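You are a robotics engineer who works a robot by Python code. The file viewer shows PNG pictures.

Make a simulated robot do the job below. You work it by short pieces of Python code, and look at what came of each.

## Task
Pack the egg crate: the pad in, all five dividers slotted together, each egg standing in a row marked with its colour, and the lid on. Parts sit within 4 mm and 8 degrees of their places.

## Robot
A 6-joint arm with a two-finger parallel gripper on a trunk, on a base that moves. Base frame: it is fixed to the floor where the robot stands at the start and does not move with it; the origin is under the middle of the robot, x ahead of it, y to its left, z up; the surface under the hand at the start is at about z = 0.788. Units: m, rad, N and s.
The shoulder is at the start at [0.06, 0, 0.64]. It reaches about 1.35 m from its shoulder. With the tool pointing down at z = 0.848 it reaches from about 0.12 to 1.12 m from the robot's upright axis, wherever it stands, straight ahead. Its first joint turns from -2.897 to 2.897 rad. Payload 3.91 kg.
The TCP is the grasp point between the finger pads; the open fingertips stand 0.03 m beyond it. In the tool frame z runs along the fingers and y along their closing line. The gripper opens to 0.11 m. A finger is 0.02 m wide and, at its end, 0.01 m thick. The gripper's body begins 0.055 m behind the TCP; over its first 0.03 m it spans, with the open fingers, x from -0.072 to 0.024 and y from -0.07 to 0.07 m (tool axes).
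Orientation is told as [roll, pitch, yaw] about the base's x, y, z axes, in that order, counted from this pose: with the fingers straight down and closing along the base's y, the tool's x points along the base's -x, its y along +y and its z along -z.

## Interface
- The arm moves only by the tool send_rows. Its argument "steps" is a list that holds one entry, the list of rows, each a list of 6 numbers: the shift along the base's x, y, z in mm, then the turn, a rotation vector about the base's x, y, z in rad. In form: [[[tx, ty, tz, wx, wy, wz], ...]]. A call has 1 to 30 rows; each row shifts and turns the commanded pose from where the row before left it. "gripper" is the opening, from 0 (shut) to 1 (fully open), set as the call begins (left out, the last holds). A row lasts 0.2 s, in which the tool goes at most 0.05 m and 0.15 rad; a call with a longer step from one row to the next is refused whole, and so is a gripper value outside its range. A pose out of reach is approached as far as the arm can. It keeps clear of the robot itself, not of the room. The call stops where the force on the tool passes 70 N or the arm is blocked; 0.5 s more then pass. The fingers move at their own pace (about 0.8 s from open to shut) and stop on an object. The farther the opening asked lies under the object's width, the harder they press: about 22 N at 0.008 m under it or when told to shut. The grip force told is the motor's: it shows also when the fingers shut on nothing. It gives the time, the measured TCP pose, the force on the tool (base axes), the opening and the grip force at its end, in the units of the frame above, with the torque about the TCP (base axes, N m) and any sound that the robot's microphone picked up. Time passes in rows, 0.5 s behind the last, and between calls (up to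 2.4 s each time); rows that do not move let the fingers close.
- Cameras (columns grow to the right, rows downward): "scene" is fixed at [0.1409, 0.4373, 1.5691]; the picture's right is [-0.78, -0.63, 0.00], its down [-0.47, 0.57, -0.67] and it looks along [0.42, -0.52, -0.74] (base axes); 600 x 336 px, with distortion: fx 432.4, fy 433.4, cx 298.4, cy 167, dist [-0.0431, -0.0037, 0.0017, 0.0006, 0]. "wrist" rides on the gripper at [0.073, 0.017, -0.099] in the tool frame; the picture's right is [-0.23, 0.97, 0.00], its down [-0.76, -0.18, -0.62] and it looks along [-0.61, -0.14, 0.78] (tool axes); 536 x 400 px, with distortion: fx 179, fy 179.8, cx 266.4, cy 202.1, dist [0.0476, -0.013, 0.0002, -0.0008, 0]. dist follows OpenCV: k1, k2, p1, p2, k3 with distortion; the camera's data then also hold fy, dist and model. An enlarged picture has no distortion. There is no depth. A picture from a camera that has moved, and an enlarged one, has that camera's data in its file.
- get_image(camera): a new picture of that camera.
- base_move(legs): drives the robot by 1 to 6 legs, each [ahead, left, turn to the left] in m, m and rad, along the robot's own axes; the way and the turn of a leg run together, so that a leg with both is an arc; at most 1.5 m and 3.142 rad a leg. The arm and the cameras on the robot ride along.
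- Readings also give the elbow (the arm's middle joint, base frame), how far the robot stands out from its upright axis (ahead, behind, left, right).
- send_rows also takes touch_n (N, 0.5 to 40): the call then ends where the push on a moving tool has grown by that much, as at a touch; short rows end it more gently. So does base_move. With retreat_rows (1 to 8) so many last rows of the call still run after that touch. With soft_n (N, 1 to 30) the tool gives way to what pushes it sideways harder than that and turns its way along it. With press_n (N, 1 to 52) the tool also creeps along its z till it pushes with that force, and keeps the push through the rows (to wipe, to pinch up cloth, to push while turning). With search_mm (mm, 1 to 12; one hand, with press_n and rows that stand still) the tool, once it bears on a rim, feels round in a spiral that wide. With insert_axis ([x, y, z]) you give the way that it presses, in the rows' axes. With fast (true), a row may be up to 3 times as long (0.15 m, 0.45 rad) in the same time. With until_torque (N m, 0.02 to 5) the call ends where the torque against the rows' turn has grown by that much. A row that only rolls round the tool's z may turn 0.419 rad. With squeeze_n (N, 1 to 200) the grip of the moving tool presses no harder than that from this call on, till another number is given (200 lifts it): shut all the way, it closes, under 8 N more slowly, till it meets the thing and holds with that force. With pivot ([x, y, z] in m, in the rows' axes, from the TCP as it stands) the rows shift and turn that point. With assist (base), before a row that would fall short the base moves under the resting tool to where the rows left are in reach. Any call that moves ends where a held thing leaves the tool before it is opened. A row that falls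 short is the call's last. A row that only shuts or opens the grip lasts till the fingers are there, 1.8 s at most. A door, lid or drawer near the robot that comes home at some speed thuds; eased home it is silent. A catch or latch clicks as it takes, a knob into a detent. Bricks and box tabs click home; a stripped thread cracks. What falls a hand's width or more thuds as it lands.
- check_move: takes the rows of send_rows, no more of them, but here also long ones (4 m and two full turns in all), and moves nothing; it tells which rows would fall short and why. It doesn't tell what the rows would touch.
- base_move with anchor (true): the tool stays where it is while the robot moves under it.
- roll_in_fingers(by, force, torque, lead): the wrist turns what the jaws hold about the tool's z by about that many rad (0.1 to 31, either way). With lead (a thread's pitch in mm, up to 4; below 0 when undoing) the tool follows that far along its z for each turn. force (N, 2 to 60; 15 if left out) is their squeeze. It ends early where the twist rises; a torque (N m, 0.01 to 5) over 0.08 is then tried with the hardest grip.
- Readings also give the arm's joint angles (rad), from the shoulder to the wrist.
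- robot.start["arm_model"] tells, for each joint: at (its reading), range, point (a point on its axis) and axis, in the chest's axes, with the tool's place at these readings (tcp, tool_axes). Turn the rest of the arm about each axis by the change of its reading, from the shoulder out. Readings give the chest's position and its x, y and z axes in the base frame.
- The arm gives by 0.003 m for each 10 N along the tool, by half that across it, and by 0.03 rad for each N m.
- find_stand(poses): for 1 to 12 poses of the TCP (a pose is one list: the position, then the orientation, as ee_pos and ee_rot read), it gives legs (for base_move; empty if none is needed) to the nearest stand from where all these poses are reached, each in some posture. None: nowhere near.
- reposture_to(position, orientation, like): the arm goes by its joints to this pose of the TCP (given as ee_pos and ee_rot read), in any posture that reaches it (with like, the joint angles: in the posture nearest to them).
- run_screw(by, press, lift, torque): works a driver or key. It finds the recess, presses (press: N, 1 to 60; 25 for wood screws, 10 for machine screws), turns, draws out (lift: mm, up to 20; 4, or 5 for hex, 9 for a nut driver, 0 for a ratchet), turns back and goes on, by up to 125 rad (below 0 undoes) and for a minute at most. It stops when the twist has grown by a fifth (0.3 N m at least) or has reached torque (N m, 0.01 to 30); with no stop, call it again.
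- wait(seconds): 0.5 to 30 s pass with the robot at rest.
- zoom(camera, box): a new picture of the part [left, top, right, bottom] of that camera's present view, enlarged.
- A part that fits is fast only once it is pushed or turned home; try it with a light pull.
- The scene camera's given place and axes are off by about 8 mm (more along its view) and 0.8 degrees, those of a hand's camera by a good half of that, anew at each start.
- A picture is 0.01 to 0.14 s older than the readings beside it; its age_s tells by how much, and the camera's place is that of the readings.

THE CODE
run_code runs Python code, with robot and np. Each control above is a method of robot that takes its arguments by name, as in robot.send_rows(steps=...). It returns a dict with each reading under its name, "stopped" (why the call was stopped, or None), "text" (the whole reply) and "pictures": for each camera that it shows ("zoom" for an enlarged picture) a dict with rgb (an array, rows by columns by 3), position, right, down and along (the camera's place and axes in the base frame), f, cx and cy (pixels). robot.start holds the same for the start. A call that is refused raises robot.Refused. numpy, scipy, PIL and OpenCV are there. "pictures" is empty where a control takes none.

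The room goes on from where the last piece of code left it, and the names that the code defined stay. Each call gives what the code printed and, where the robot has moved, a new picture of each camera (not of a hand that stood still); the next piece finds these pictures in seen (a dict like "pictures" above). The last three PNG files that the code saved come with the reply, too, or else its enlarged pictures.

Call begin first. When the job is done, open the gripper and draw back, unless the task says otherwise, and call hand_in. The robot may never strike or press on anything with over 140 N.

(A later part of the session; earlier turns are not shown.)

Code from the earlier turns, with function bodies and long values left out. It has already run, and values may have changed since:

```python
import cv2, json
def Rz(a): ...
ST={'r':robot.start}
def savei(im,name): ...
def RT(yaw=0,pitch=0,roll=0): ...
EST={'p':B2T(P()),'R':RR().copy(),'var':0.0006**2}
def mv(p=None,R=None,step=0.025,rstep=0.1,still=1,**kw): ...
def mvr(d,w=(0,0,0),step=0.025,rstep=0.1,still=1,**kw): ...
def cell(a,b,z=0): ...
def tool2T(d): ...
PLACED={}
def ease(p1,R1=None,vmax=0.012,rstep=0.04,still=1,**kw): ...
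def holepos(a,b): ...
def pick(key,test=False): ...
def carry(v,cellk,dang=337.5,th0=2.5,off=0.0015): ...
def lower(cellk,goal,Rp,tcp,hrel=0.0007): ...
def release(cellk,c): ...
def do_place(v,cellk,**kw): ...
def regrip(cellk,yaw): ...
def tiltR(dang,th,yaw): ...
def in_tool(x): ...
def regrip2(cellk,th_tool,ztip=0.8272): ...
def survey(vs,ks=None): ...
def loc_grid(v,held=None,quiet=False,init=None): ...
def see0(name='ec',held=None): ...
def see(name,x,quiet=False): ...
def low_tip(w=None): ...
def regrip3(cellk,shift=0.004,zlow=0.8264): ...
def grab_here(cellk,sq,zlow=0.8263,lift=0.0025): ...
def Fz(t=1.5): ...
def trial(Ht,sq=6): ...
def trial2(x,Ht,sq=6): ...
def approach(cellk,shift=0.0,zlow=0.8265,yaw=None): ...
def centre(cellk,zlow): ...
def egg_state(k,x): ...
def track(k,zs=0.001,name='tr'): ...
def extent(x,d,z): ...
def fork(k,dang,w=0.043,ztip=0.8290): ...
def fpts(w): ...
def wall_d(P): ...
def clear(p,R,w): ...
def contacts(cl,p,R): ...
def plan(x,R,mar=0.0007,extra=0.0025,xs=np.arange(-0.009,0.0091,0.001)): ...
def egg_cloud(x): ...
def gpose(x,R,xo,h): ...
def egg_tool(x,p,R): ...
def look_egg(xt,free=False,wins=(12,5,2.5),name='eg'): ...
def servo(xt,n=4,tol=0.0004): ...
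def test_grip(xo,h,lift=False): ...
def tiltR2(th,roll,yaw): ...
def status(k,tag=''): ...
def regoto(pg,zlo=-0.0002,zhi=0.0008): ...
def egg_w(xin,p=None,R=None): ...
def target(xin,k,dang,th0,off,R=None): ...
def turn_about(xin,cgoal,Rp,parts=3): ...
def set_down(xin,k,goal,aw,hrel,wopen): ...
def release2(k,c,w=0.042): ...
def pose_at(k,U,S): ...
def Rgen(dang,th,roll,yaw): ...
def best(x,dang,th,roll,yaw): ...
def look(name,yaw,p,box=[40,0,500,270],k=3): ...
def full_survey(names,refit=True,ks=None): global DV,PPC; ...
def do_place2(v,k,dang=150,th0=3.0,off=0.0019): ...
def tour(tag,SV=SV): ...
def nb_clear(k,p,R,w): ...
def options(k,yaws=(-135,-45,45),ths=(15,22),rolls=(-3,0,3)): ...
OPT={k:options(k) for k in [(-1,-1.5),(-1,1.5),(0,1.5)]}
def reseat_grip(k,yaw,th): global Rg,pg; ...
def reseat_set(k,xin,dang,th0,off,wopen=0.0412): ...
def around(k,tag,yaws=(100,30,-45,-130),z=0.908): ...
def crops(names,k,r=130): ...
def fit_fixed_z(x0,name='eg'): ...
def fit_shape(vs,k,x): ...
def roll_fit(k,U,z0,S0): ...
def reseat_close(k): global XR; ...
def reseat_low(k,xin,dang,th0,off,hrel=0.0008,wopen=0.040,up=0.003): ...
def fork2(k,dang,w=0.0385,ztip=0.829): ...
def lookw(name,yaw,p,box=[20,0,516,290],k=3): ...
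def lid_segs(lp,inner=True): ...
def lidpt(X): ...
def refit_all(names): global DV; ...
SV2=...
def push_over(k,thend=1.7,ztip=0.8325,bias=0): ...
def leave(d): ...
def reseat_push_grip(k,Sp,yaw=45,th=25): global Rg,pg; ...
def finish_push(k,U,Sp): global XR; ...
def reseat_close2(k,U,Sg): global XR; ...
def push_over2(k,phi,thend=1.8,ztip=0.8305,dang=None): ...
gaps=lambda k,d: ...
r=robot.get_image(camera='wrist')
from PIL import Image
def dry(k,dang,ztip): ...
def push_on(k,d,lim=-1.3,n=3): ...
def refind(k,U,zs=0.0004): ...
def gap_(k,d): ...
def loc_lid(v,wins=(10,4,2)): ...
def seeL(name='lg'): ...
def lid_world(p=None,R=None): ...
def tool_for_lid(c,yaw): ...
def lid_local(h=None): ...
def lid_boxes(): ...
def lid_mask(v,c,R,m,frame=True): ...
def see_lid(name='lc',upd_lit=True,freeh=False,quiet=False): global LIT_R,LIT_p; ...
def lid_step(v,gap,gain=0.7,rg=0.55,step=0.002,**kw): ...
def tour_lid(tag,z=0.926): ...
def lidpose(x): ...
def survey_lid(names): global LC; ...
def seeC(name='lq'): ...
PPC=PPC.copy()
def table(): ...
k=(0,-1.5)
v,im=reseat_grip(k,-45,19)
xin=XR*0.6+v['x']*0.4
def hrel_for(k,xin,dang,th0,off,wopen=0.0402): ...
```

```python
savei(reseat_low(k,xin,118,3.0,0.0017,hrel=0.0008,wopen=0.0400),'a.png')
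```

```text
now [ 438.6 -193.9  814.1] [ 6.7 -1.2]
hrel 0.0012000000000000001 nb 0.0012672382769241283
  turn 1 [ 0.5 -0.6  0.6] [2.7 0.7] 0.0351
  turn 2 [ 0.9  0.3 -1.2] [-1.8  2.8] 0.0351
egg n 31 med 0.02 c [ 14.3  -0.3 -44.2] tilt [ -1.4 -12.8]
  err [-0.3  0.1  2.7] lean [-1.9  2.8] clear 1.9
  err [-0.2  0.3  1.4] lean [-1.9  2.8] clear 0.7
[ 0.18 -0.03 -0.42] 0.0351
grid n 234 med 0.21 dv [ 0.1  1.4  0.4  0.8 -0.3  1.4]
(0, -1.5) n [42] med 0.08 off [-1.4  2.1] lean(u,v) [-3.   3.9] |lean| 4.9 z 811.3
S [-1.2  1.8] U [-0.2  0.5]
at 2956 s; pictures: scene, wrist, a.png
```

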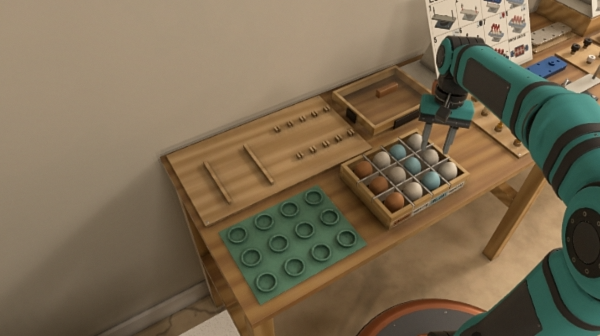

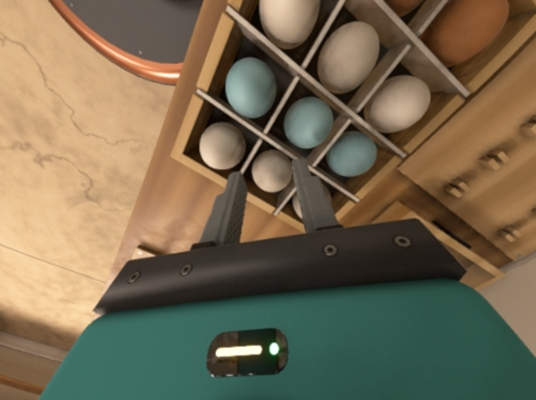

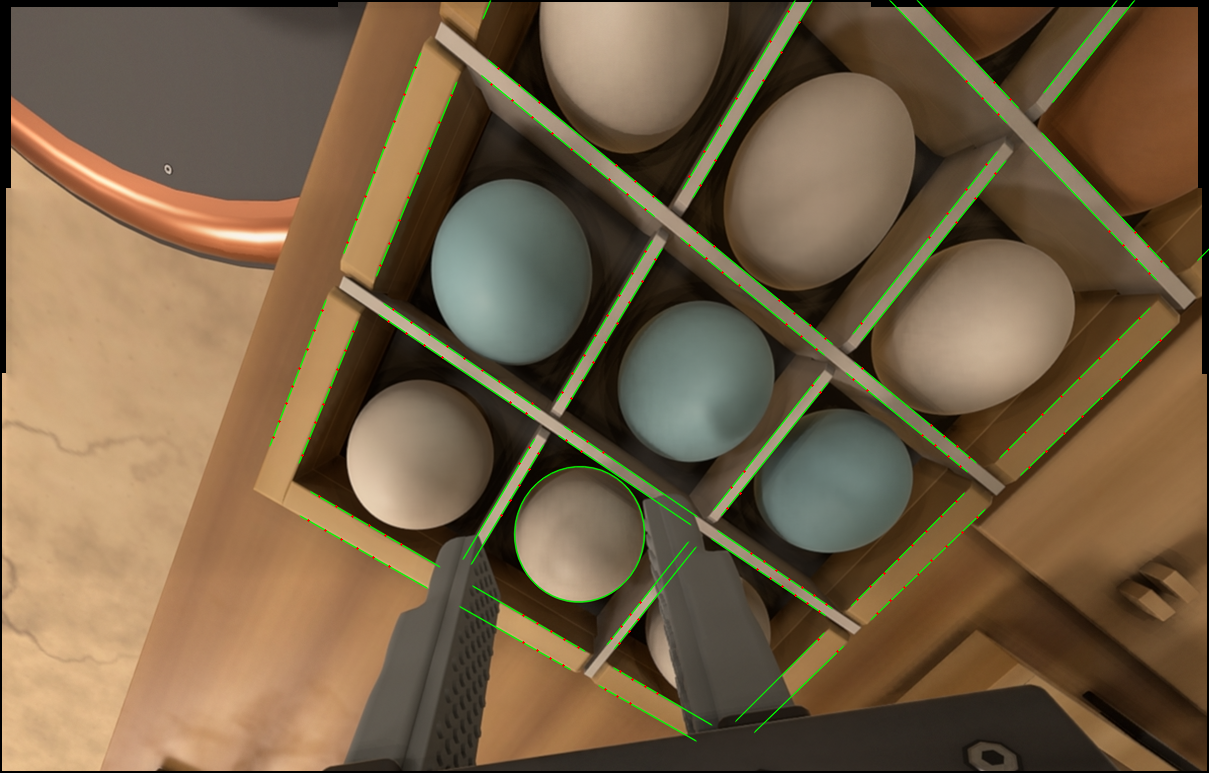

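```python
k=(-1,-1.5); OPT[k]=options(k,yaws=(-45,),ths=(19,22),rolls=(-2,0,2))
assert nb_clear(k,OPT[k][0][6],Rgen(-45,19,OPT[k][0][3],-45),0.041)>0.0008
v,im=reseat_grip(k,-45,19); savei(im,'a.png')
xin=XR*0.6+v['x']*0.4
for da in (112,125,135,145,157): hrel_for(k,xin,da,2.6,0.0018)
```

```text
(-1, -1.5) yaw -45 th 19 roll 0 [17.5 20.2] xo 12 h 12.2 w 38.5 nb 4.8
(-1, -1.5) yaw -45 th 22 roll 2 [19.  20.1] xo 12 h 12.6 w 38.2 nb 4.8
trim [-1.2 -2.5 -1.3]
egg n 31 med 1.11 c [ 22.6  -4.5 -68.2] tilt [ -2.9 -12. ]
 p-pg [ 1.   0.4 26.4] clear 24.6 pred [ 22.8  -1.4 -67.8] w 0.039 sc 194 rerr [ 2. -0. -2.]
egg n 40 med 0.3 c [ 18.8  -3.7 -52.1] tilt [ -2.8 -12. ]
 p-pg [-0.9  0.3  7.6] clear 6.3 pred [ 17.8   0.1 -49.6] w 0.039 sc 152 rerr [ 2.  0. -2.]
Traceback (most recent call last):
  File "code235", line 4, in <module>
    v,im=reseat_grip(k,-45,19); savei(im,'a.png')
         ~~~~~~~~~~~^^^^^^^^^^
  File "code139", line 9, in reseat_grip
    assert np.abs(v['x'][:2]-egg_tool(PLACED[k],EST['p'],EST['R'])[:2]).max()<0.001
           ^^^^^^^^^^^^^^^^^^^^^^^^^^^^^^^^^^^^^^^^^^^^^^^^^^^^^^^^^^^^^^^^^^^^^^^^
AssertionError
at 2963 s; pictures: scene, wrist, 10603_zoom.png, 10604_zoom.png, 10605_zoom.png
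```

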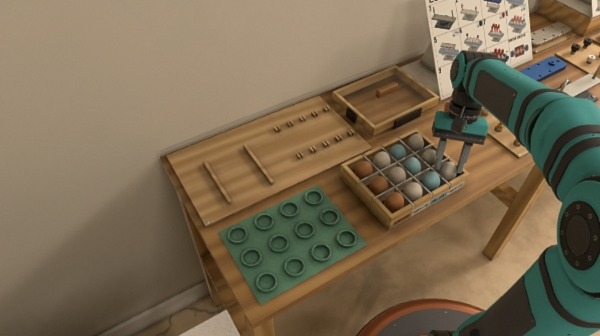

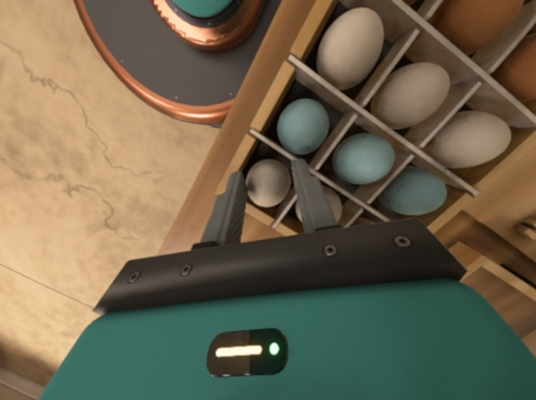

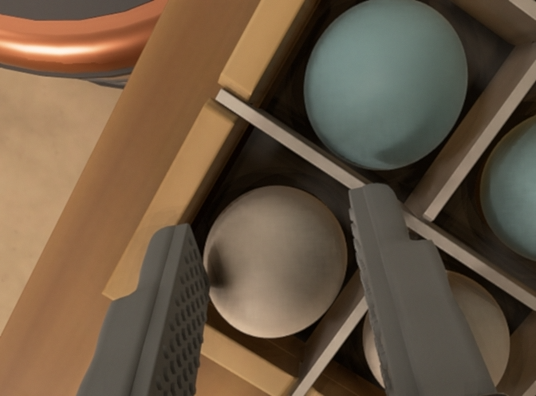

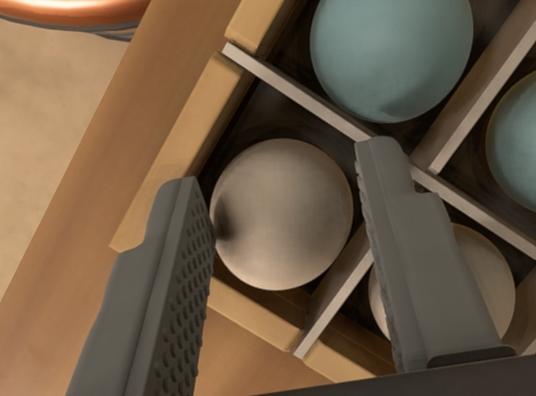

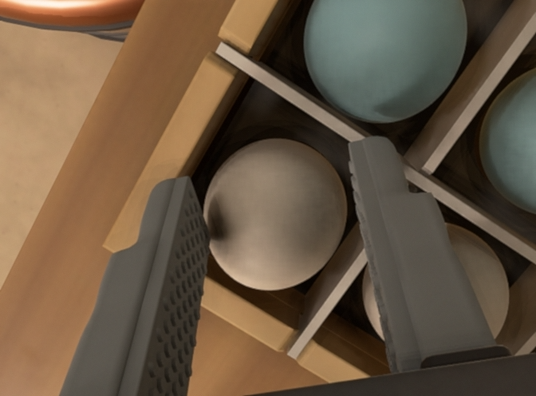

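```python
mvr([0,0,0.02],step=0.005); mvr([0,0,0.03],step=0.01); mv(None,RT(-45))
names=around(k,'r',yaws=(100,15,-70,-160))
U=np.array([-0.0002,0.0006]); x0=pose_at(k,U,np.array([0.0005,-0.0021])); x0[2]=0.811; PLACED[k]=x0
full_survey(names,refit=False,ks=[(-1,-1.5),(0,-1.5),(-1,-0.5),(1,-1.5)]); savei(crops(names,k),'a.png')
```

```text
grid n 279 med 0.21 dv [-0.1 -0.4  0.1 -1.4 -2.3  0.7]
grid n 225 med 0.2 dv [-0.2 -0.2  0.5  0.   0.3 -0.7]
grid n 171 med 0.16 dv [ 0.9  0.9  0.9  0.9 -0.1  0.4]
grid n 152 med 0.19 dv [-0.3  0.2 -0.1  1.7  0.1  0.1]
(-1, -1.5) [45, 60, 51, 43] 0.19 z 810.7 lean [ 0.7 -9.8] 9.8 S [ 0.  -2.4] U [-0.2  1. ] from cell [ 1.3 -3.8]
(0, -1.5) [60, 23, 42, 49] 0.21 z 811.0 lean [-2.1  3. ] 3.6 S [-1.3  1.9] U [-0.6  0.9] from cell [-0.1  1.5]
(-1, -0.5) [42, 60, 28, 39] 0.18 z 810.9 lean [-1.3 -5.1] 5.3 S [-0.7 -2.4] U [-0.3 -0.6] from cell [ 0.3 -3.5]
(1, -1.5) [33, 11, 11, 34] 0.18 z 810.8 lean [ 3.6 -6.9] 7.8 S [ 0.3 -2. ] U [-0.9  0.3] from cell [ 1.8 -2.9]
at 2986 s; pictures: scene, wrist, a.png
```

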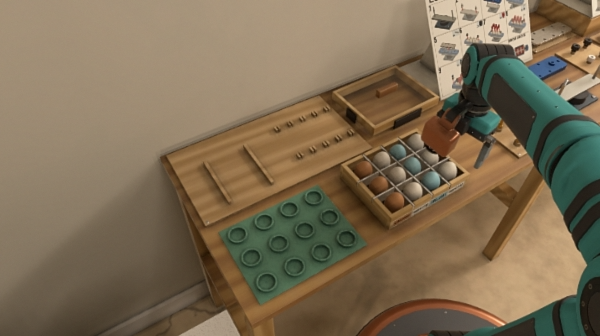

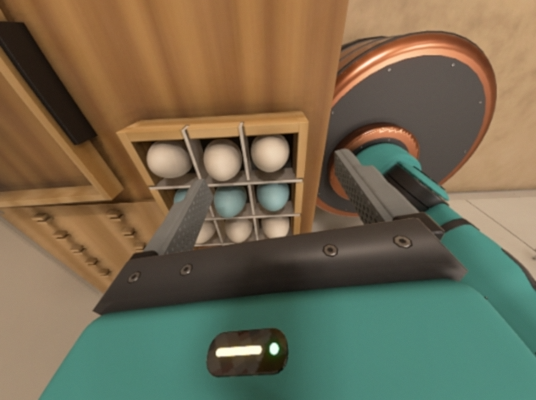

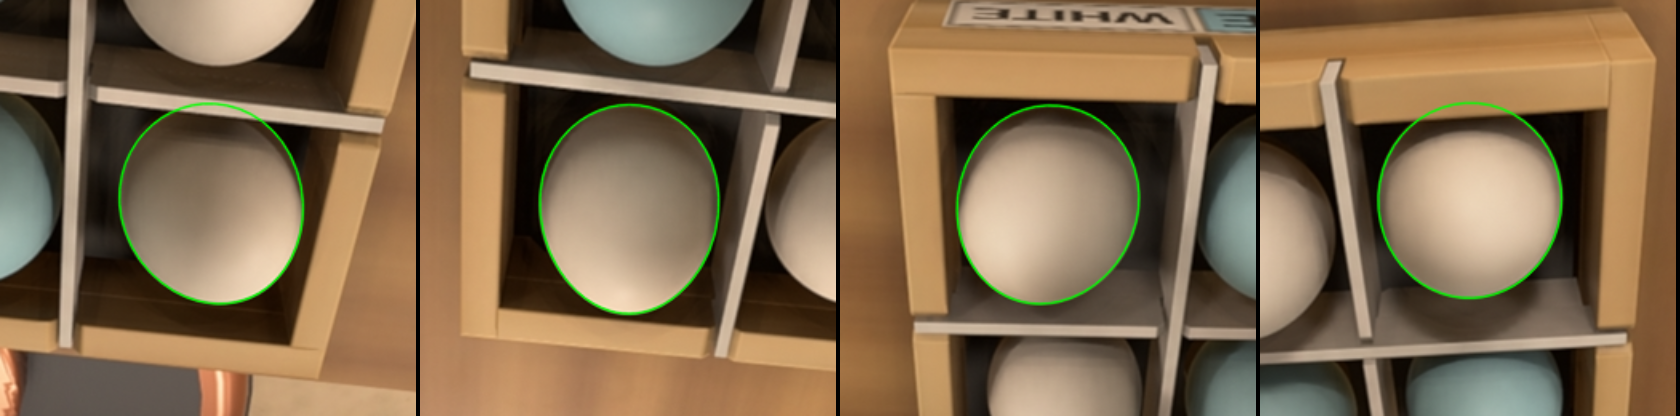

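```python
for k in [(-1,-1.5),(1,-1.5)]: OPT[k]=options(k,yaws=(-45,),ths=(19,25),rolls=(-6,-4,-2,0,2))
dry((-1,-1.5),100,0.8315); dry((1,-1.5),135,0.8315)
Image.fromarray(r['pictures']['wrist']['rgb'][:8,:8]).save('cur.png')
```

```text
(-1, -1.5) yaw -45 th 19 roll -2 [20.9 16. ] xo 10 h 13.4 w 38.3 nb 7.9
(-1, -1.5) yaw -45 th 25 roll 0 [20.  13.7] xo 11 h 11.4 w 39.3 nb 7.0
(1, -1.5) yaw -45 th 19 roll 0 [18.1 15.6] xo 9 h 12.6 w 39.0 nb 10.5
(1, -1.5) yaw -45 th 25 roll 0 [17.1 14.7] xo 10 h 11.4 w 39.5 nb 10.7
(-1, -1.5) 100 0.8315 yaw 10 w 35.9 nb [np.float64(10.7), np.float64(7.5), np.float64(3.6)]
(1, -1.5) 135 0.8315 yaw 45 w 36.3 nb [np.float64(14.0), np.float64(12.7), np.float64(11.6)]
at 2986 s; pictures: cur.png
```

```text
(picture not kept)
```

```python
k=(-1,-1.5); mv(None,RT(25))
v,im=reseat_grip(k,-45,25); savei(im,'a.png')
xin=XR*0.6+v['x']*0.4
for da in (100,112,125,135,145): hrel_for(k,xin,da,2.8,0.0017)
```

```text
trim [3.4 4.7 4.5]
egg n 48 med 0.14 c [ 26.5  -0.1 -64.8] tilt [  6.5 -17.8]
 p-pg [-0.1  1.1 25.9] clear 22.3 pred [ 26.4  -0.  -64.5] w 0.0414 sc 183 rerr [4. 2. 2.]
egg n 43 med 0.09 c [ 17.2  -0.2 -49.5] tilt [  6.5 -17.8]
 p-pg [ 1.5 -0.2  8.1] clear 4.7 pred [ 17.1  -0.2 -49.3] w 0.0414 sc 156 rerr [5. 3. 3.]
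egg n 41 med 0.09 c [ 13.6   1.1 -41.9] tilt [  6.5 -17.8]
 p-pg [ 0.5 -1.1 -0.5] clear -0.5 pred [ 13.4   1.2 -41.6] w 0.0414 sc 144 rerr [5. 4. 3.]
free [ 0.01  0.17 -0.13]
egg n 39 med 0.04 c [ 13.8   0.7 -41.4] tilt [  5.7 -18.2]
  model [ 13.4   1.2 -41.6] [  6.5 -17.8]
 rollfit n 40 med 0.19 S [ 0.  -2.3] in tool [ 13.7   0.9 -41.4] [  6.4 -17.8]
closed 0.0363 [-0.08  0.13  0.18] 5.8
 rollfit n 34 med 0.09 S [ 0.1 -2.1] in tool [ 13.5   0.9 -41.4] [  5.7 -17.9]
egg n 35 med 0.03 c [ 13.5   0.9 -41.4] tilt [  5.9 -17.7]
egg n 35 med 0.04 c [ 13.4   0.9 -41.3] tilt [  5.7 -17.9]
0.0363 [-0.05  0.13 -0.01]
0.0363 [ 0.03  0.28 -0.52]
egg n 35 med 0.05 c [ 13.4   0.9 -41.3] tilt [  5.7 -17.9]
egg n 35 med 0.03 c [ 13.5   0.9 -41.4] tilt [  5.9 -17.7]
egg [ 381.7 -196.2  813.6] [ 1.  -9.3]
dang 100 hrel 6.7 nb 0.5
dang 112 hrel 6.4 nb 0.9
dang 125 hrel 5.9 nb 1.4
dang 135 hrel 5.7 nb 1.9
dang 145 hrel 5.2 nb 2.0
at 3016 s; pictures: scene, wrist, a.png
```

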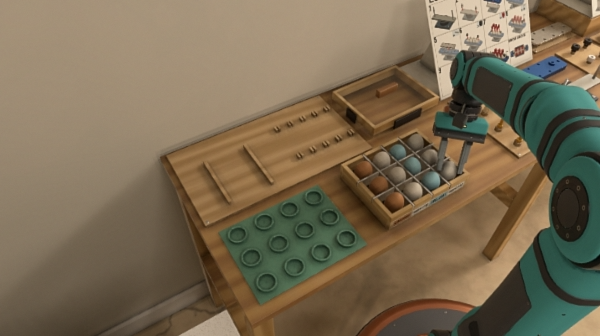

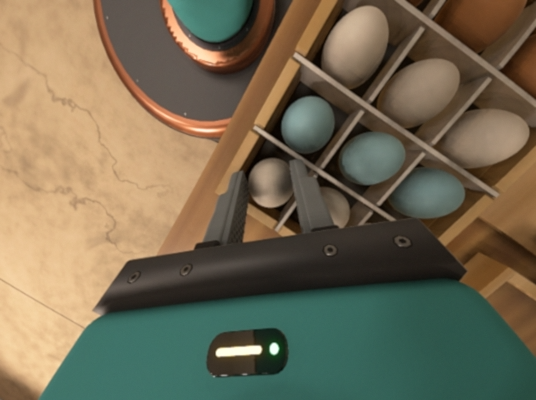

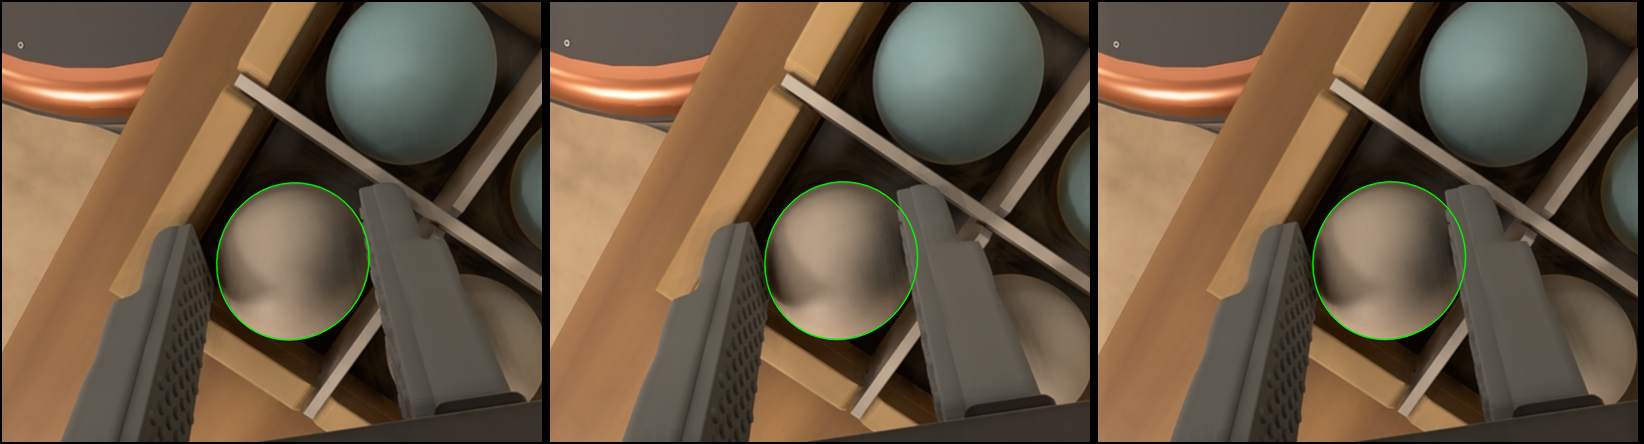

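```python
def scan(k,xin,dangs,dys,th0=2.8,off=0.0017,wopen=0.0402):
    for da in dangs:
        row=[]
        for dy in dys:
            goal,Rp,tcp=target(xin,k,da,th0,off,R=Rz(np.radians(dy))@EST['R']); dzs=np.arange(0.0005,0.008,0.0002); cl=np.array([clear(tcp+[0,0,dz],Rp,wopen) for dz in dzs]); h=dzs[np.argmax(cl>0.0006)] if (cl>0.0006).any() else 0.009
            row.append('%4.1f/%4.1f'%(h*1000,nb_clear(k,tcp+[0,0,h],Rp,wopen)*1000))
        print(da,row)
scan(k,xin,(135,157,180,202,225),(-25,-18,-12,-6,0,6,12))
Image.fromarray(r['pictures']['wrist']['rgb'][:8,:8]).save('cur.png')
```

```text
135 [' 6.7/ 7.2', ' 6.9/ 8.9', ' 4.1/ 5.8', ' 4.7/ 2.5', ' 5.7/ 1.9', ' 6.5/ 0.8', ' 7.5/ 0.6']
157 [' 6.1/ 7.2', ' 6.1/ 9.4', ' 3.3/ 5.8', ' 3.9/ 2.7', ' 4.9/ 1.7', ' 5.7/ 1.3', ' 6.5/ 1.1']
180 [' 5.9/ 7.2', ' 4.7/ 9.2', ' 2.3/ 6.2', ' 3.1/ 3.5', ' 3.9/ 1.6', ' 4.7/ 1.7', ' 5.5/ 1.4']
202 [' 5.9/ 6.9', ' 5.5/ 9.2', ' 2.3/ 7.2', ' 2.3/ 4.4', ' 3.1/ 2.3', ' 3.9/ 2.1', ' 4.7/ 1.5']
225 [' 5.9/ 6.2', ' 5.9/ 8.4', ' 1.9/ 8.1', ' 1.7/ 5.3', ' 2.5/ 3.1', ' 3.1/ 2.4', ' 3.9/ 1.6']
at 3016 s; pictures: cur.png
```

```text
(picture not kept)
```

```python
def reseat_low2(k,xin,dang,th0,off,dy=0,hrel=0.0008,wopen=0.040,up=0.003):
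    PLACED.pop(k,None); g=see0(held=xin[:3]); c,a=egg_w(xin); print('now',(c*1000).round(1),np.degrees(a[:2]).round(1))
    goal,Rp,tcp=target(xin,k,dang,th0,off,R=Rz(np.radians(dy))@EST['R'])
    dzs=np.arange(hrel,0.008,0.0001); cl=np.array([clear(tcp+[0,0,dz],Rp,wopen) for dz in dzs]); hrel=dzs[np.argmax(cl>0.0006)]; print('hrel',hrel,'nb',nb_clear(k,tcp+[0,0,hrel],Rp,wopen)); assert hrel<0.003
    ease(EST['p']+[0,0,goal[2]+hrel+up-c[2]],vmax=0.001)
    turn_about(xin,goal+[0,0,hrel+up],Rp,parts=2)
    v=look_egg(xin,True,wins=(6,3)); assert np.abs(v['x'][:3]-xin[:3]).max()<0.002
    c,a=egg_w(xin); mvr((goal-c)*[0.8,0.8,1]+[0,0,hrel+0.001],step=0.001,still=2)
    c,a=set_down(xin,k,goal,None,hrel,wopen); print(Fz(1),ST['r']['grip_width'])
    return release2(k,c,w=wopen)
savei(reseat_low2(k,xin,212,2.8,0.0017,dy=-9,wopen=0.0402),'a.png')
```

```text
now [ 381.7 -196.2  813.5] [ 1.  -9.1]
hrel 0.0018000000000000004 nb 0.0060378117022066805
  turn 1 [-0.6 -0.1  0.3] [-0.6 -5.5] 0.0363
  turn 2 [0.5 0.8 0.1] [-2.3 -1.3] 0.0362
egg n 33 med 0.05 c [ 13.5   0.9 -41.4] tilt [  5.9 -17.8]
  err [0.1 0.1 3.6] lean [-2.3 -1.4] clear 2.3
  err [0.2 0.3 2.3] lean [-2.4 -1.4] clear 1.1
[-0.18  0.22 -0.54] 0.0362
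grid n 202 med 0.22 dv [ 0.3  0.3 -0.6  2.   0.3  0.2]
(-1, -1.5) n [43] med 0.05 off [-2.8 -1.8] lean(u,v) [-6.8 -4.6] |lean| 8.2 z 811.2
S [-2.4 -1.5] U [-0.1  0.1]
at 3029 s; pictures: scene, wrist, a.png
```

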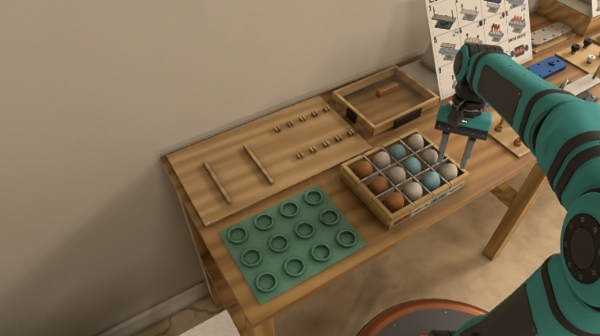

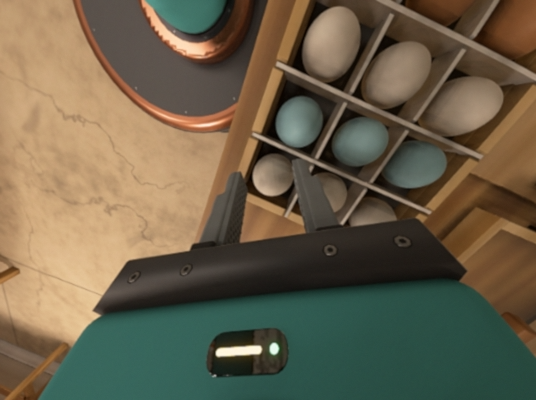

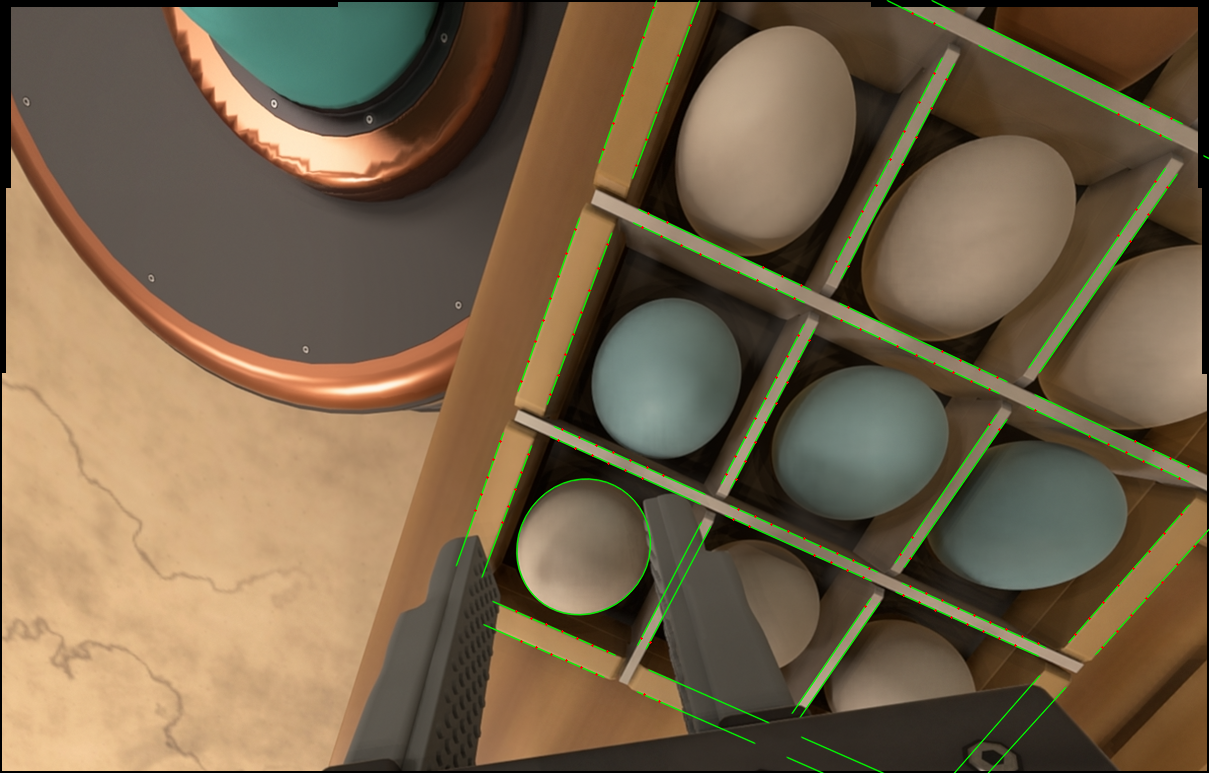

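```python
mvr([0,0,0.912-EST['p'][2]],step=0.01); mv(None,RT(20))
names=tour('p',SV2)
import io, contextlib
def quiet(f,*a,**kw):
    b=io.StringIO()
    with contextlib.redirect_stdout(b): r=f(*a,**kw)
    return r,b.getvalue()
_,t=quiet(refit_all,names); print('\n'.join(t.splitlines()[-6:]))
im,t=quiet(full_survey,names,refit=False); print([ (l.split(']')[1].split()[0]) for l in t.splitlines() if l.startswith('(')]); savei(im,'sv.png'); table()
```

```text
(off by [-0.4 -3.2 -2.6] )
  L 770 0.22 shift 0.01 in crate [-27.9   0.   -0.5] yaw 5.0
  L 748 0.23 shift -0.18 in crate [27.8  0.  -0.5] yaw 4.2
  S 482 0.25 shift 0.02 in crate [  0.  -55.6  -0.5] yaw 3.1
  S 573 0.29 shift 0.02 in crate [ 0.  -0.2 -0.5] yaw 3.9
  S 452 0.23 shift 0.01 in crate [ 0.  55.6 -0.5] yaw 3.4
crate moved [0.2 0.1 0. ] 0.1
['0.21', '0.21', '0.19', '0.23', '0.24', '0.23', '0.19', '0.23', '0.21', '0.24', '0.19', '0.16']
(-1, 1.5) lean 7.9 dir 228 S [-1.5 -2. ] 2.5 233 U [0.3 0. ] hole [ 0.8 -0.7] off 3.3 mid 4.0
(0, 1.5) lean 8.3 dir 229 S [-1.6 -1.7] 2.3 226 U [0.2 0.4] hole [ 0.8 -0.6] off 3.0 mid 3.7
(1, 1.5) lean 7.6 dir 221 S [-1.1 -1.6] 2.0 236 U [0.9 0. ] hole [ 0.8 -0.4] off 2.5 mid 3.1
(-1, 0.5) lean 4.9 dir 222 S [-2.  -1.3] 2.4 213 U [-0.7 -0.2] hole [ 1.  -0.7] off 2.6 mid 3.0
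(0, 0.5) lean 4.3 dir 210 S [-1.8 -1.3] 2.2 216 U [-0.5 -0.6] hole [ 1.  -0.6] off 2.3 mid 2.7
(1, 0.5) lean 5.0 dir 244 S [-0.9 -1.9] 2.1 245 U [-0.2 -0.4] hole [ 1.  -0.4] off 2.7 mid 3.1
(-1, -0.5) lean 5.7 dir 260 S [-0.8 -2.3] 2.4 250 U [-0.5 -0.4] hole [ 1.1 -0.7] off 3.4 mid 3.9
(0, -0.5) lean 6.6 dir 57 S [0.5 2. ] 2.1 76 U [-0.7  0.2] hole [ 1.1 -0.6] off 2.6 mid 3.2
(1, -0.5) lean 5.4 dir 138 S [-1.4  3. ] 3.3 114 U [-0.   1.8] hole [ 1.1 -0.4] off 2.9 mid 3.3
(-1, -1.5) lean 8.6 dir 221 S [-2.4 -1.4] 2.8 210 U [-0.2  0.5] hole [ 1.3 -0.7] off 3.0 mid 3.7
(0, -1.5) lean 3.9 dir 128 S [-1.2  2. ] 2.3 122 U [-0.4  0.9] hole [ 1.3 -0.6] off 1.6 mid 1.9
(1, -1.5) lean 7.9 dir 295 S [ 0.1 -1.9] 1.9 274 U [-1.   0.5] hole [ 1.3 -0.4] off 3.3 mid 4.0
at 3059 s; pictures: scene, wrist, sv.png
```

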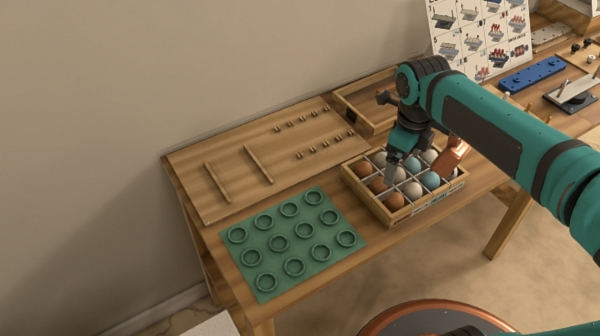

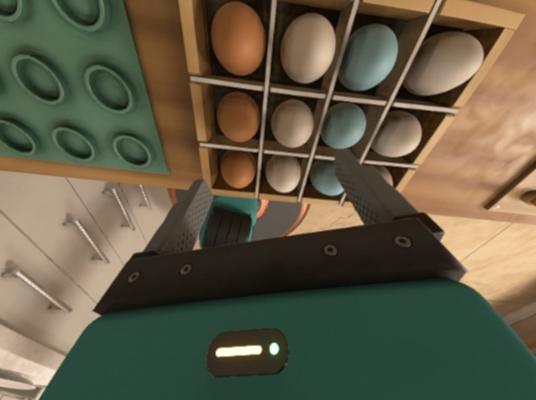

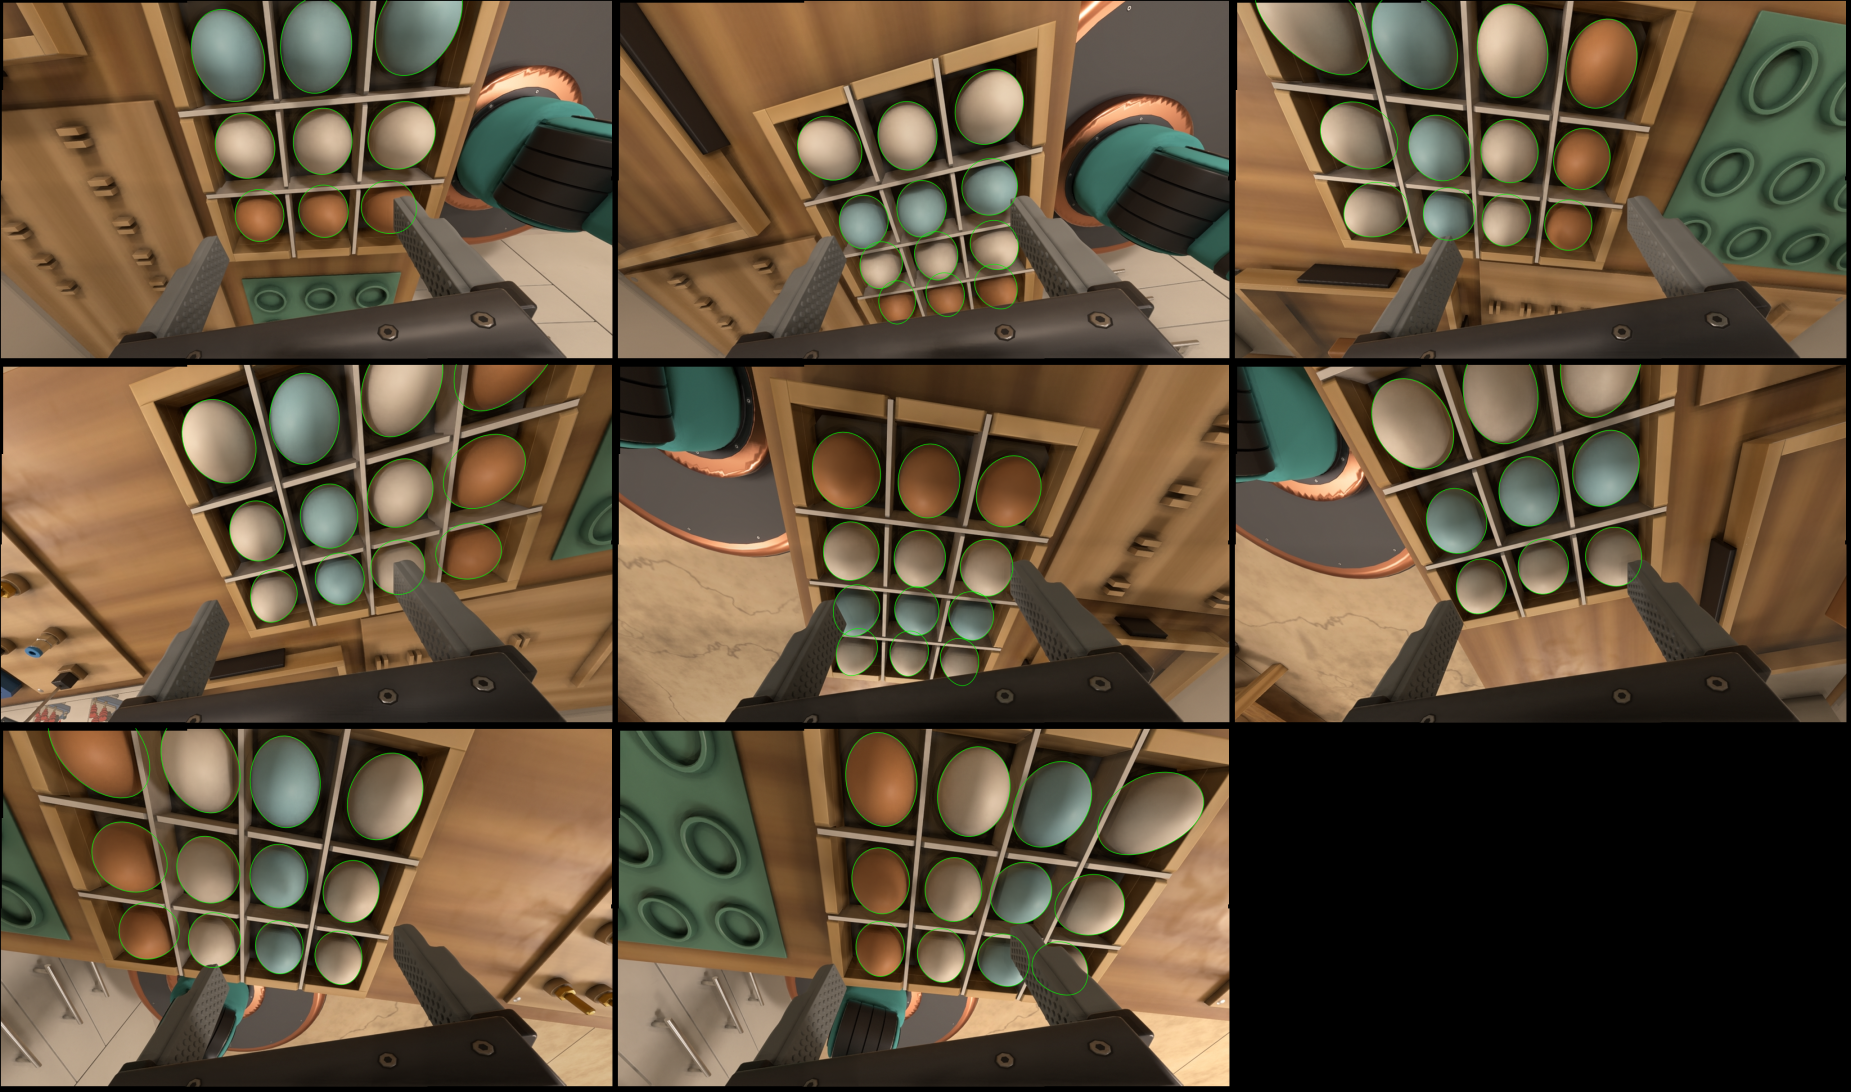

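```python
def do_reseat(k,yaw,th,dangs,th0=2.6,off=0.0019,rolls=(-2,0,2)):
    global xin
    OPT[k]=options(k,yaws=(yaw,),ths=(th,),rolls=rolls); o=OPT[k][0]
    assert o[0]<22 and nb_clear(k,o[6],Rgen(yaw,th,o[3],yaw),0.041)>0.001
    (v,im),t=quiet(reseat_grip,k,yaw,th); print('\n'.join(l for l in t.splitlines() if not l.startswith('egg n'))); savei(im,'a.png')
    w=ST['r']['grip_width']; c,a=egg_w(v['x']); assert 0.032<w<0.039 and c[2]>0.8122,(w,c)
    xin=XR*0.6+v['x']*0.4; wopen=min(w+0.0045,0.0408); best=[]
    for da in dangs:
        for dy in (0,-5,5):
            goal,Rp,tcp=target(xin,k,da,th0,off,R=Rz(np.radians(dy))@EST['R']); dzs=np.arange(0.0006,0.006,0.0002); cl=np.array([clear(tcp+[0,0,dz],Rp,wopen) for dz in dzs]); h=dzs[np.argmax(cl>0.0006)] if (cl>0.0006).any() else 0.009
            nb=nb_clear(k,tcp+[0,0,h],Rp,wopen); best.append((h+abs(dy)*0.00006+dangs.index(da)*0.0003+(0.01 if nb<0.001 else 0),da,dy,h,nb))
    _,da,dy,h,nb=min(best); print('choose',da,dy,round(h*1000,1),round(nb*1000,1)); assert nb>=0.001
    savei(cv2.resize(reseat_low2(k,xin,da,th0,off,dy=dy,hrel=0.0006,wopen=wopen,up=0.0025),None,fx=0.6,fy=0.6),'b.png')
do_reseat((-1,-1.5),-135,22,[212,225],th0=2.6,off=0.0023)
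```

```text
(-1, -1.5) yaw -135 th 22 roll 0 [16.1 15.5] xo 10 h 11.4 w 39.5 nb 5.5
trim [-4.8  0.8  2.7]
 p-pg [-0.5  0.5 26.5] clear 22.6 pred [ 22.4   0.6 -66.5] w 0.0413 sc 252 rerr [-3.  0.  0.]
 p-pg [ 0.1 -0.2  7.1] clear 3.8 pred [ 15.1  -0.3 -48.5] w 0.0413 sc 212 rerr [-3.  1.  0.]
 p-pg [-0.3  0.4 -0.1] clear 0.8 pred [ 12.5   0.5 -41.8] w 0.0413 sc 203 rerr [-4.  0.  0.]
free [-0.2   0.06 -0.13]
  model [ 12.5   0.5 -41.8] [  0.4 -13.3]
 rollfit n 41 med 0.21 S [-2.4 -1.4] in tool [ 12.5   0.5 -41.8] [  0.3 -13.2]
closed 0.0362 [ 0.11 -0.11  0.14] 5.4
 rollfit n 33 med 0.31 S [-2.4 -0.8] in tool [ 12.1   0.3 -42. ] [  1.9 -14.4]
0.0362 [ 0.1  -0.03 -0.53]
0.0362 [ 0.02 -0.06 -0.43]
egg [ 380.4 -195.4  813.1] [-7.1 -6.1]
choose 212 -5 1.0 2.3
now [ 380.4 -195.5  813.5] [-6.7 -4.7]
hrel 0.0009000000000000001 nb 0.0023000417148034084
  turn 1 [-0.2  0.2 -0.3] [-4.7 -3. ] 0.0362
  turn 2 [ 0.5 -0.2  0.5] [-2.2 -1.8] 0.0362
egg n 33 med 0.06 c [ 12.3   0.1 -42.7] tilt [  0.8 -12.4]
  err [-0.5  0.6  1.7] lean [-2.2 -1.8] clear 1.4
  err [ 0.  -0.2  1.5] lean [-2.2 -1.8] clear 1.0
[-0.13 -0.19 -0.76] 0.0362
grid n 226 med 0.18 dv [ 0.5 -0.   0.5 -0.1 -0.2 -0.2]
(-1, -1.5) n [47] med 0.09 off [-2.6 -1.8] lean(u,v) [-3.5 -3.4] |lean| 4.9 z 811.2
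S [-2.4 -1.6] U [-1.2 -0.4]
at 3093 s; pictures: scene, wrist, a.png, b.png
```

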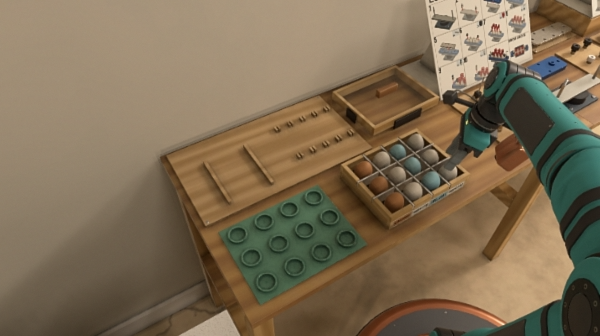

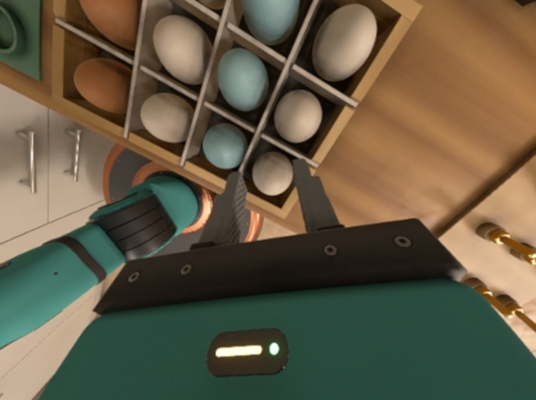

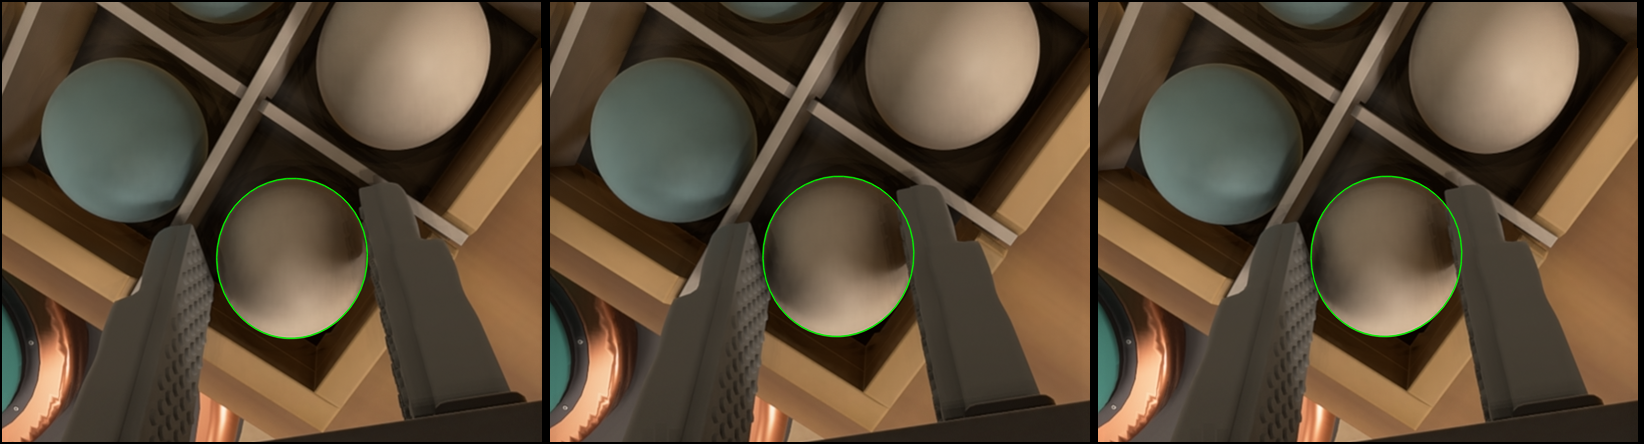

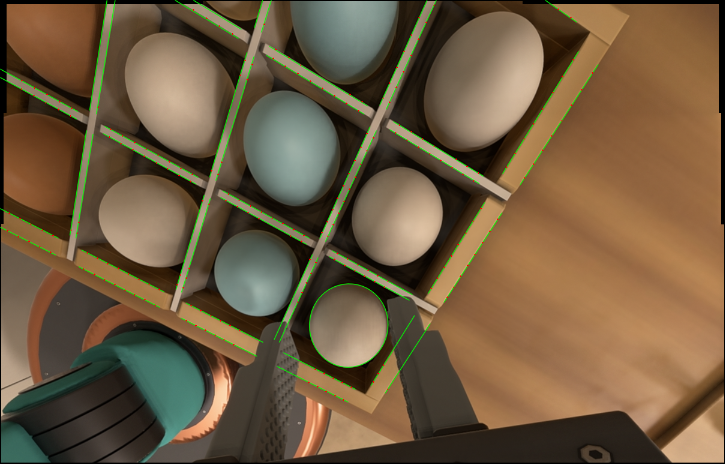

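```python
do_reseat((-1,1.5),-135,22,[215,228],th0=2.5,off=0.0020)
```

```text
(-1, 1.5) yaw -135 th 22 roll -2 [15.4 17.7] xo 11 h 11.4 w 39.3 nb 5.9
numpy/_core/fromnumeric.py:3860: RuntimeWarning: Mean of empty slice.
  return _methods._mean(a, axis=axis, dtype=dtype,
numpy/_core/_methods.py:144: RuntimeWarning: invalid value encountered in scalar divide
  ret = ret.dtype.type(ret / rcount)
trim [ 5.4  1.1 -1.3]
 p-pg [ 0.5 -1.3 25.5] clear 21.9 pred [ 22.6  -2.4 -65.7] w 0.0406 sc 220 rerr [-3.  3. -3.]
 p-pg [-0.9  1.1  8.3] clear 5.9 pred [ 16.8   0.8 -49.6] w 0.0406 sc 166 rerr [-3.  3. -3.]
 p-pg [-0.3  0.3  0.2] clear 0.9 pred [121.9 120.4  -3.1] w 0.0406 sc 148 rerr [-4.  3. -3.]
free [ 0.08 -0.18 -0.12]
  model [ 13.6   0.1 -42.1] [ -2.4 -13.8]
 rollfit n 42 med 0.23 S [-1.5 -2. ] in tool [ 13.7   0.1 -42.1] [ -2.5 -13.7]
closed 0.0367 [-0.03  0.09 -0.17] 5.8
 rollfit n 36 med 0.2 S [-1.7 -2.2] in tool [ 13.9  -0.1 -41.9] [ -2.6 -13. ]
0.0367 [-0.19 -0.03  0.01]
0.0367 [ 0.12 -0.11 -0.51]
egg [377.6 -28.7 811.9] [-7.3 -8.4]
Traceback (most recent call last):
  File "code243", line 2, in <module>
    do_reseat((-1,1.5),-135,22,[215,228],th0=2.5,off=0.0020)
    ~~~~~~~~~^^^^^^^^^^^^^^^^^^^^^^^^^^^^^^^^^^^^^^^^^^^^^^^
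  File "code242", line 7, in do_reseat
    w=ST['r']['grip_width']; c,a=egg_w(v['x']); assert 0.032<w<0.039 and c[2]>0.8122,(w,c)
                                                       ^^^^^^^^^^^^^^^^^^^^^^^^^^^^^
AssertionError: (0.0367, array([ 0.3776, -0.0287,  0.8119]))
at 3119 s; pictures: scene, wrist, a.png
```

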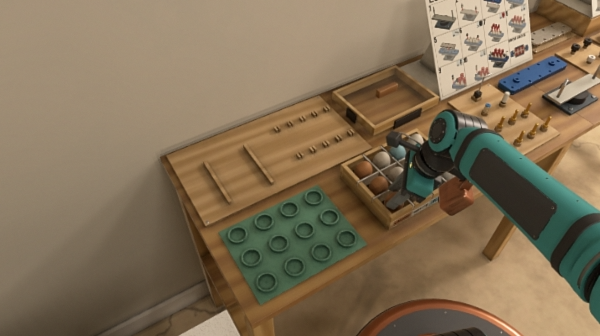

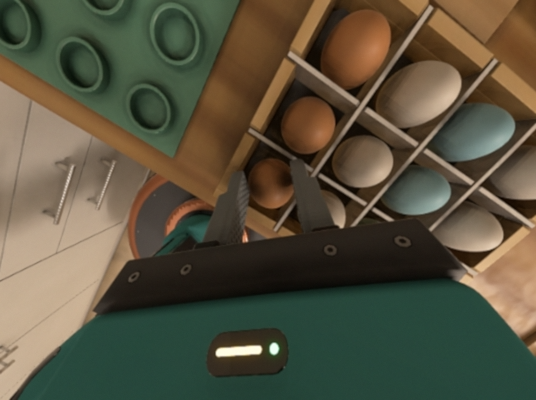

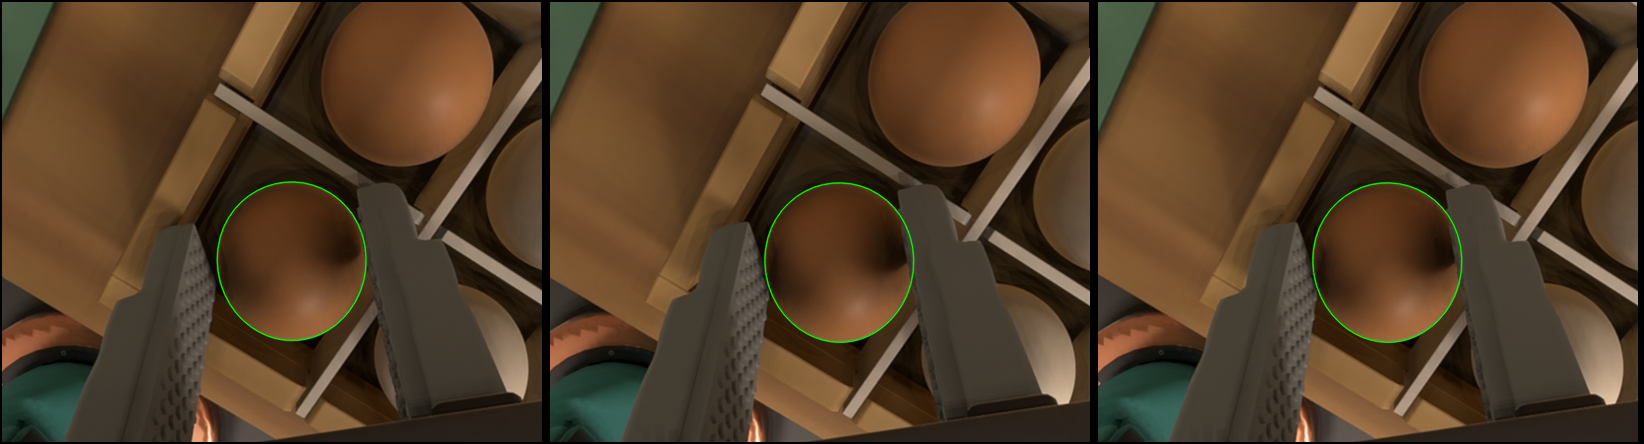

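```python
def finish_reseat(k,xin,dangs,th0,off):
    w=ST['r']['grip_width']; wopen=min(w+0.0045,0.0408); best=[]
    for da in dangs:
        for dy in (0,-5,5):
            goal,Rp,tcp=target(xin,k,da,th0,off,R=Rz(np.radians(dy))@EST['R']); dzs=np.arange(0.0006,0.006,0.0002); cl=np.array([clear(tcp+[0,0,dz],Rp,wopen) for dz in dzs]); h=dzs[np.argmax(cl>0.0006)] if (cl>0.0006).any() else 0.009
            nb=nb_clear(k,tcp+[0,0,h],Rp,wopen); best.append((h+abs(dy)*0.00006+dangs.index(da)*0.0003+(0.01 if nb<0.001 else 0),da,dy,h,nb))
    _,da,dy,h,nb=min(best); print('choose',da,dy,round(h*1000,1),round(nb*1000,1)); assert nb>=0.001
    savei(cv2.resize(reseat_low2(k,xin,da,th0,off,dy=dy,hrel=0.0006,wopen=wopen,up=0.0025),None,fx=0.6,fy=0.6),'b.png')
def do_reseat(k_,yaw,th,dangs,th0=2.6,off=0.0019,rolls=(-2,0,2)):
    global xin,k,v
    k=k_; OPT[k]=options(k,yaws=(yaw,),ths=(th,),rolls=rolls); o=OPT[k][0]
    assert o[0]<22 and nb_clear(k,o[6],Rgen(yaw,th,o[3],yaw),0.041)>0.001
    (v,im),t=quiet(reseat_grip,k,yaw,th); print('\n'.join(l for l in t.splitlines() if not l.startswith('egg n'))); savei(im,'a.png')
    w=ST['r']['grip_width']; xin=XR*0.65+v['x']*0.35; c,a=egg_w(xin); assert 0.032<w<0.039 and c[2]>0.8118 and np.abs(v['x'][:3]-XR[:3]).max()<0.002,(w,c)
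    finish_reseat(k,xin,dangs,th0,off)
k=(-1,1.5); v=look_egg(XR,True,wins=(5,3)); print(XR[:3]*1000,np.degrees(XR[3:])); xin=XR*0.65+v['x']*0.35
finish_reseat(k,xin,[215,228],2.5,0.0020)
```

```text
egg n 36 med 0.05 c [ 14.4  -0.3 -43.1] tilt [ -2.9 -10.5]
[ 13.9002  -0.0952 -41.8922] [ -2.5671 -13.0023]
choose 228 5 2.0 2.5
now [377.7 -28.7 812.8] [-6.3 -7.1]
hrel 0.0019000000000000006 nb 0.0025313059159436557
  turn 1 [ 0.8 -0.1 -0.3] [-4.4 -4.9] 0.0367
  turn 2 [ 0.2  0.  -0.2] [-1.8 -1.9] 0.0367
egg n 36 med 0.05 c [ 14.4  -0.3 -43. ] tilt [ -3.  -10.6]
  err [0.2 0.  4.2] lean [-1.8 -1.9] clear 2.7
  err [-0.3 -0.4  2.8] lean [-1.8 -1.9] clear 1.5
  err [ 0.2 -0.   1.9] lean [-1.8 -1.9] clear 0.6
[-0.04  0.11 -1.02] 0.0367
grid n 212 med 0.26 dv [-0.2  0.2  0.2 -2.3 -2.6  1.3]
(-1, 1.5) n [51] med 0.07 off [-2.1 -2.2] lean(u,v) [-4.4 -4.5] |lean| 6.3 z 810.1
S [-1.8 -1.9] U [-0.3 -0.3]
at 3131 s; pictures: scene, wrist, b.png
```

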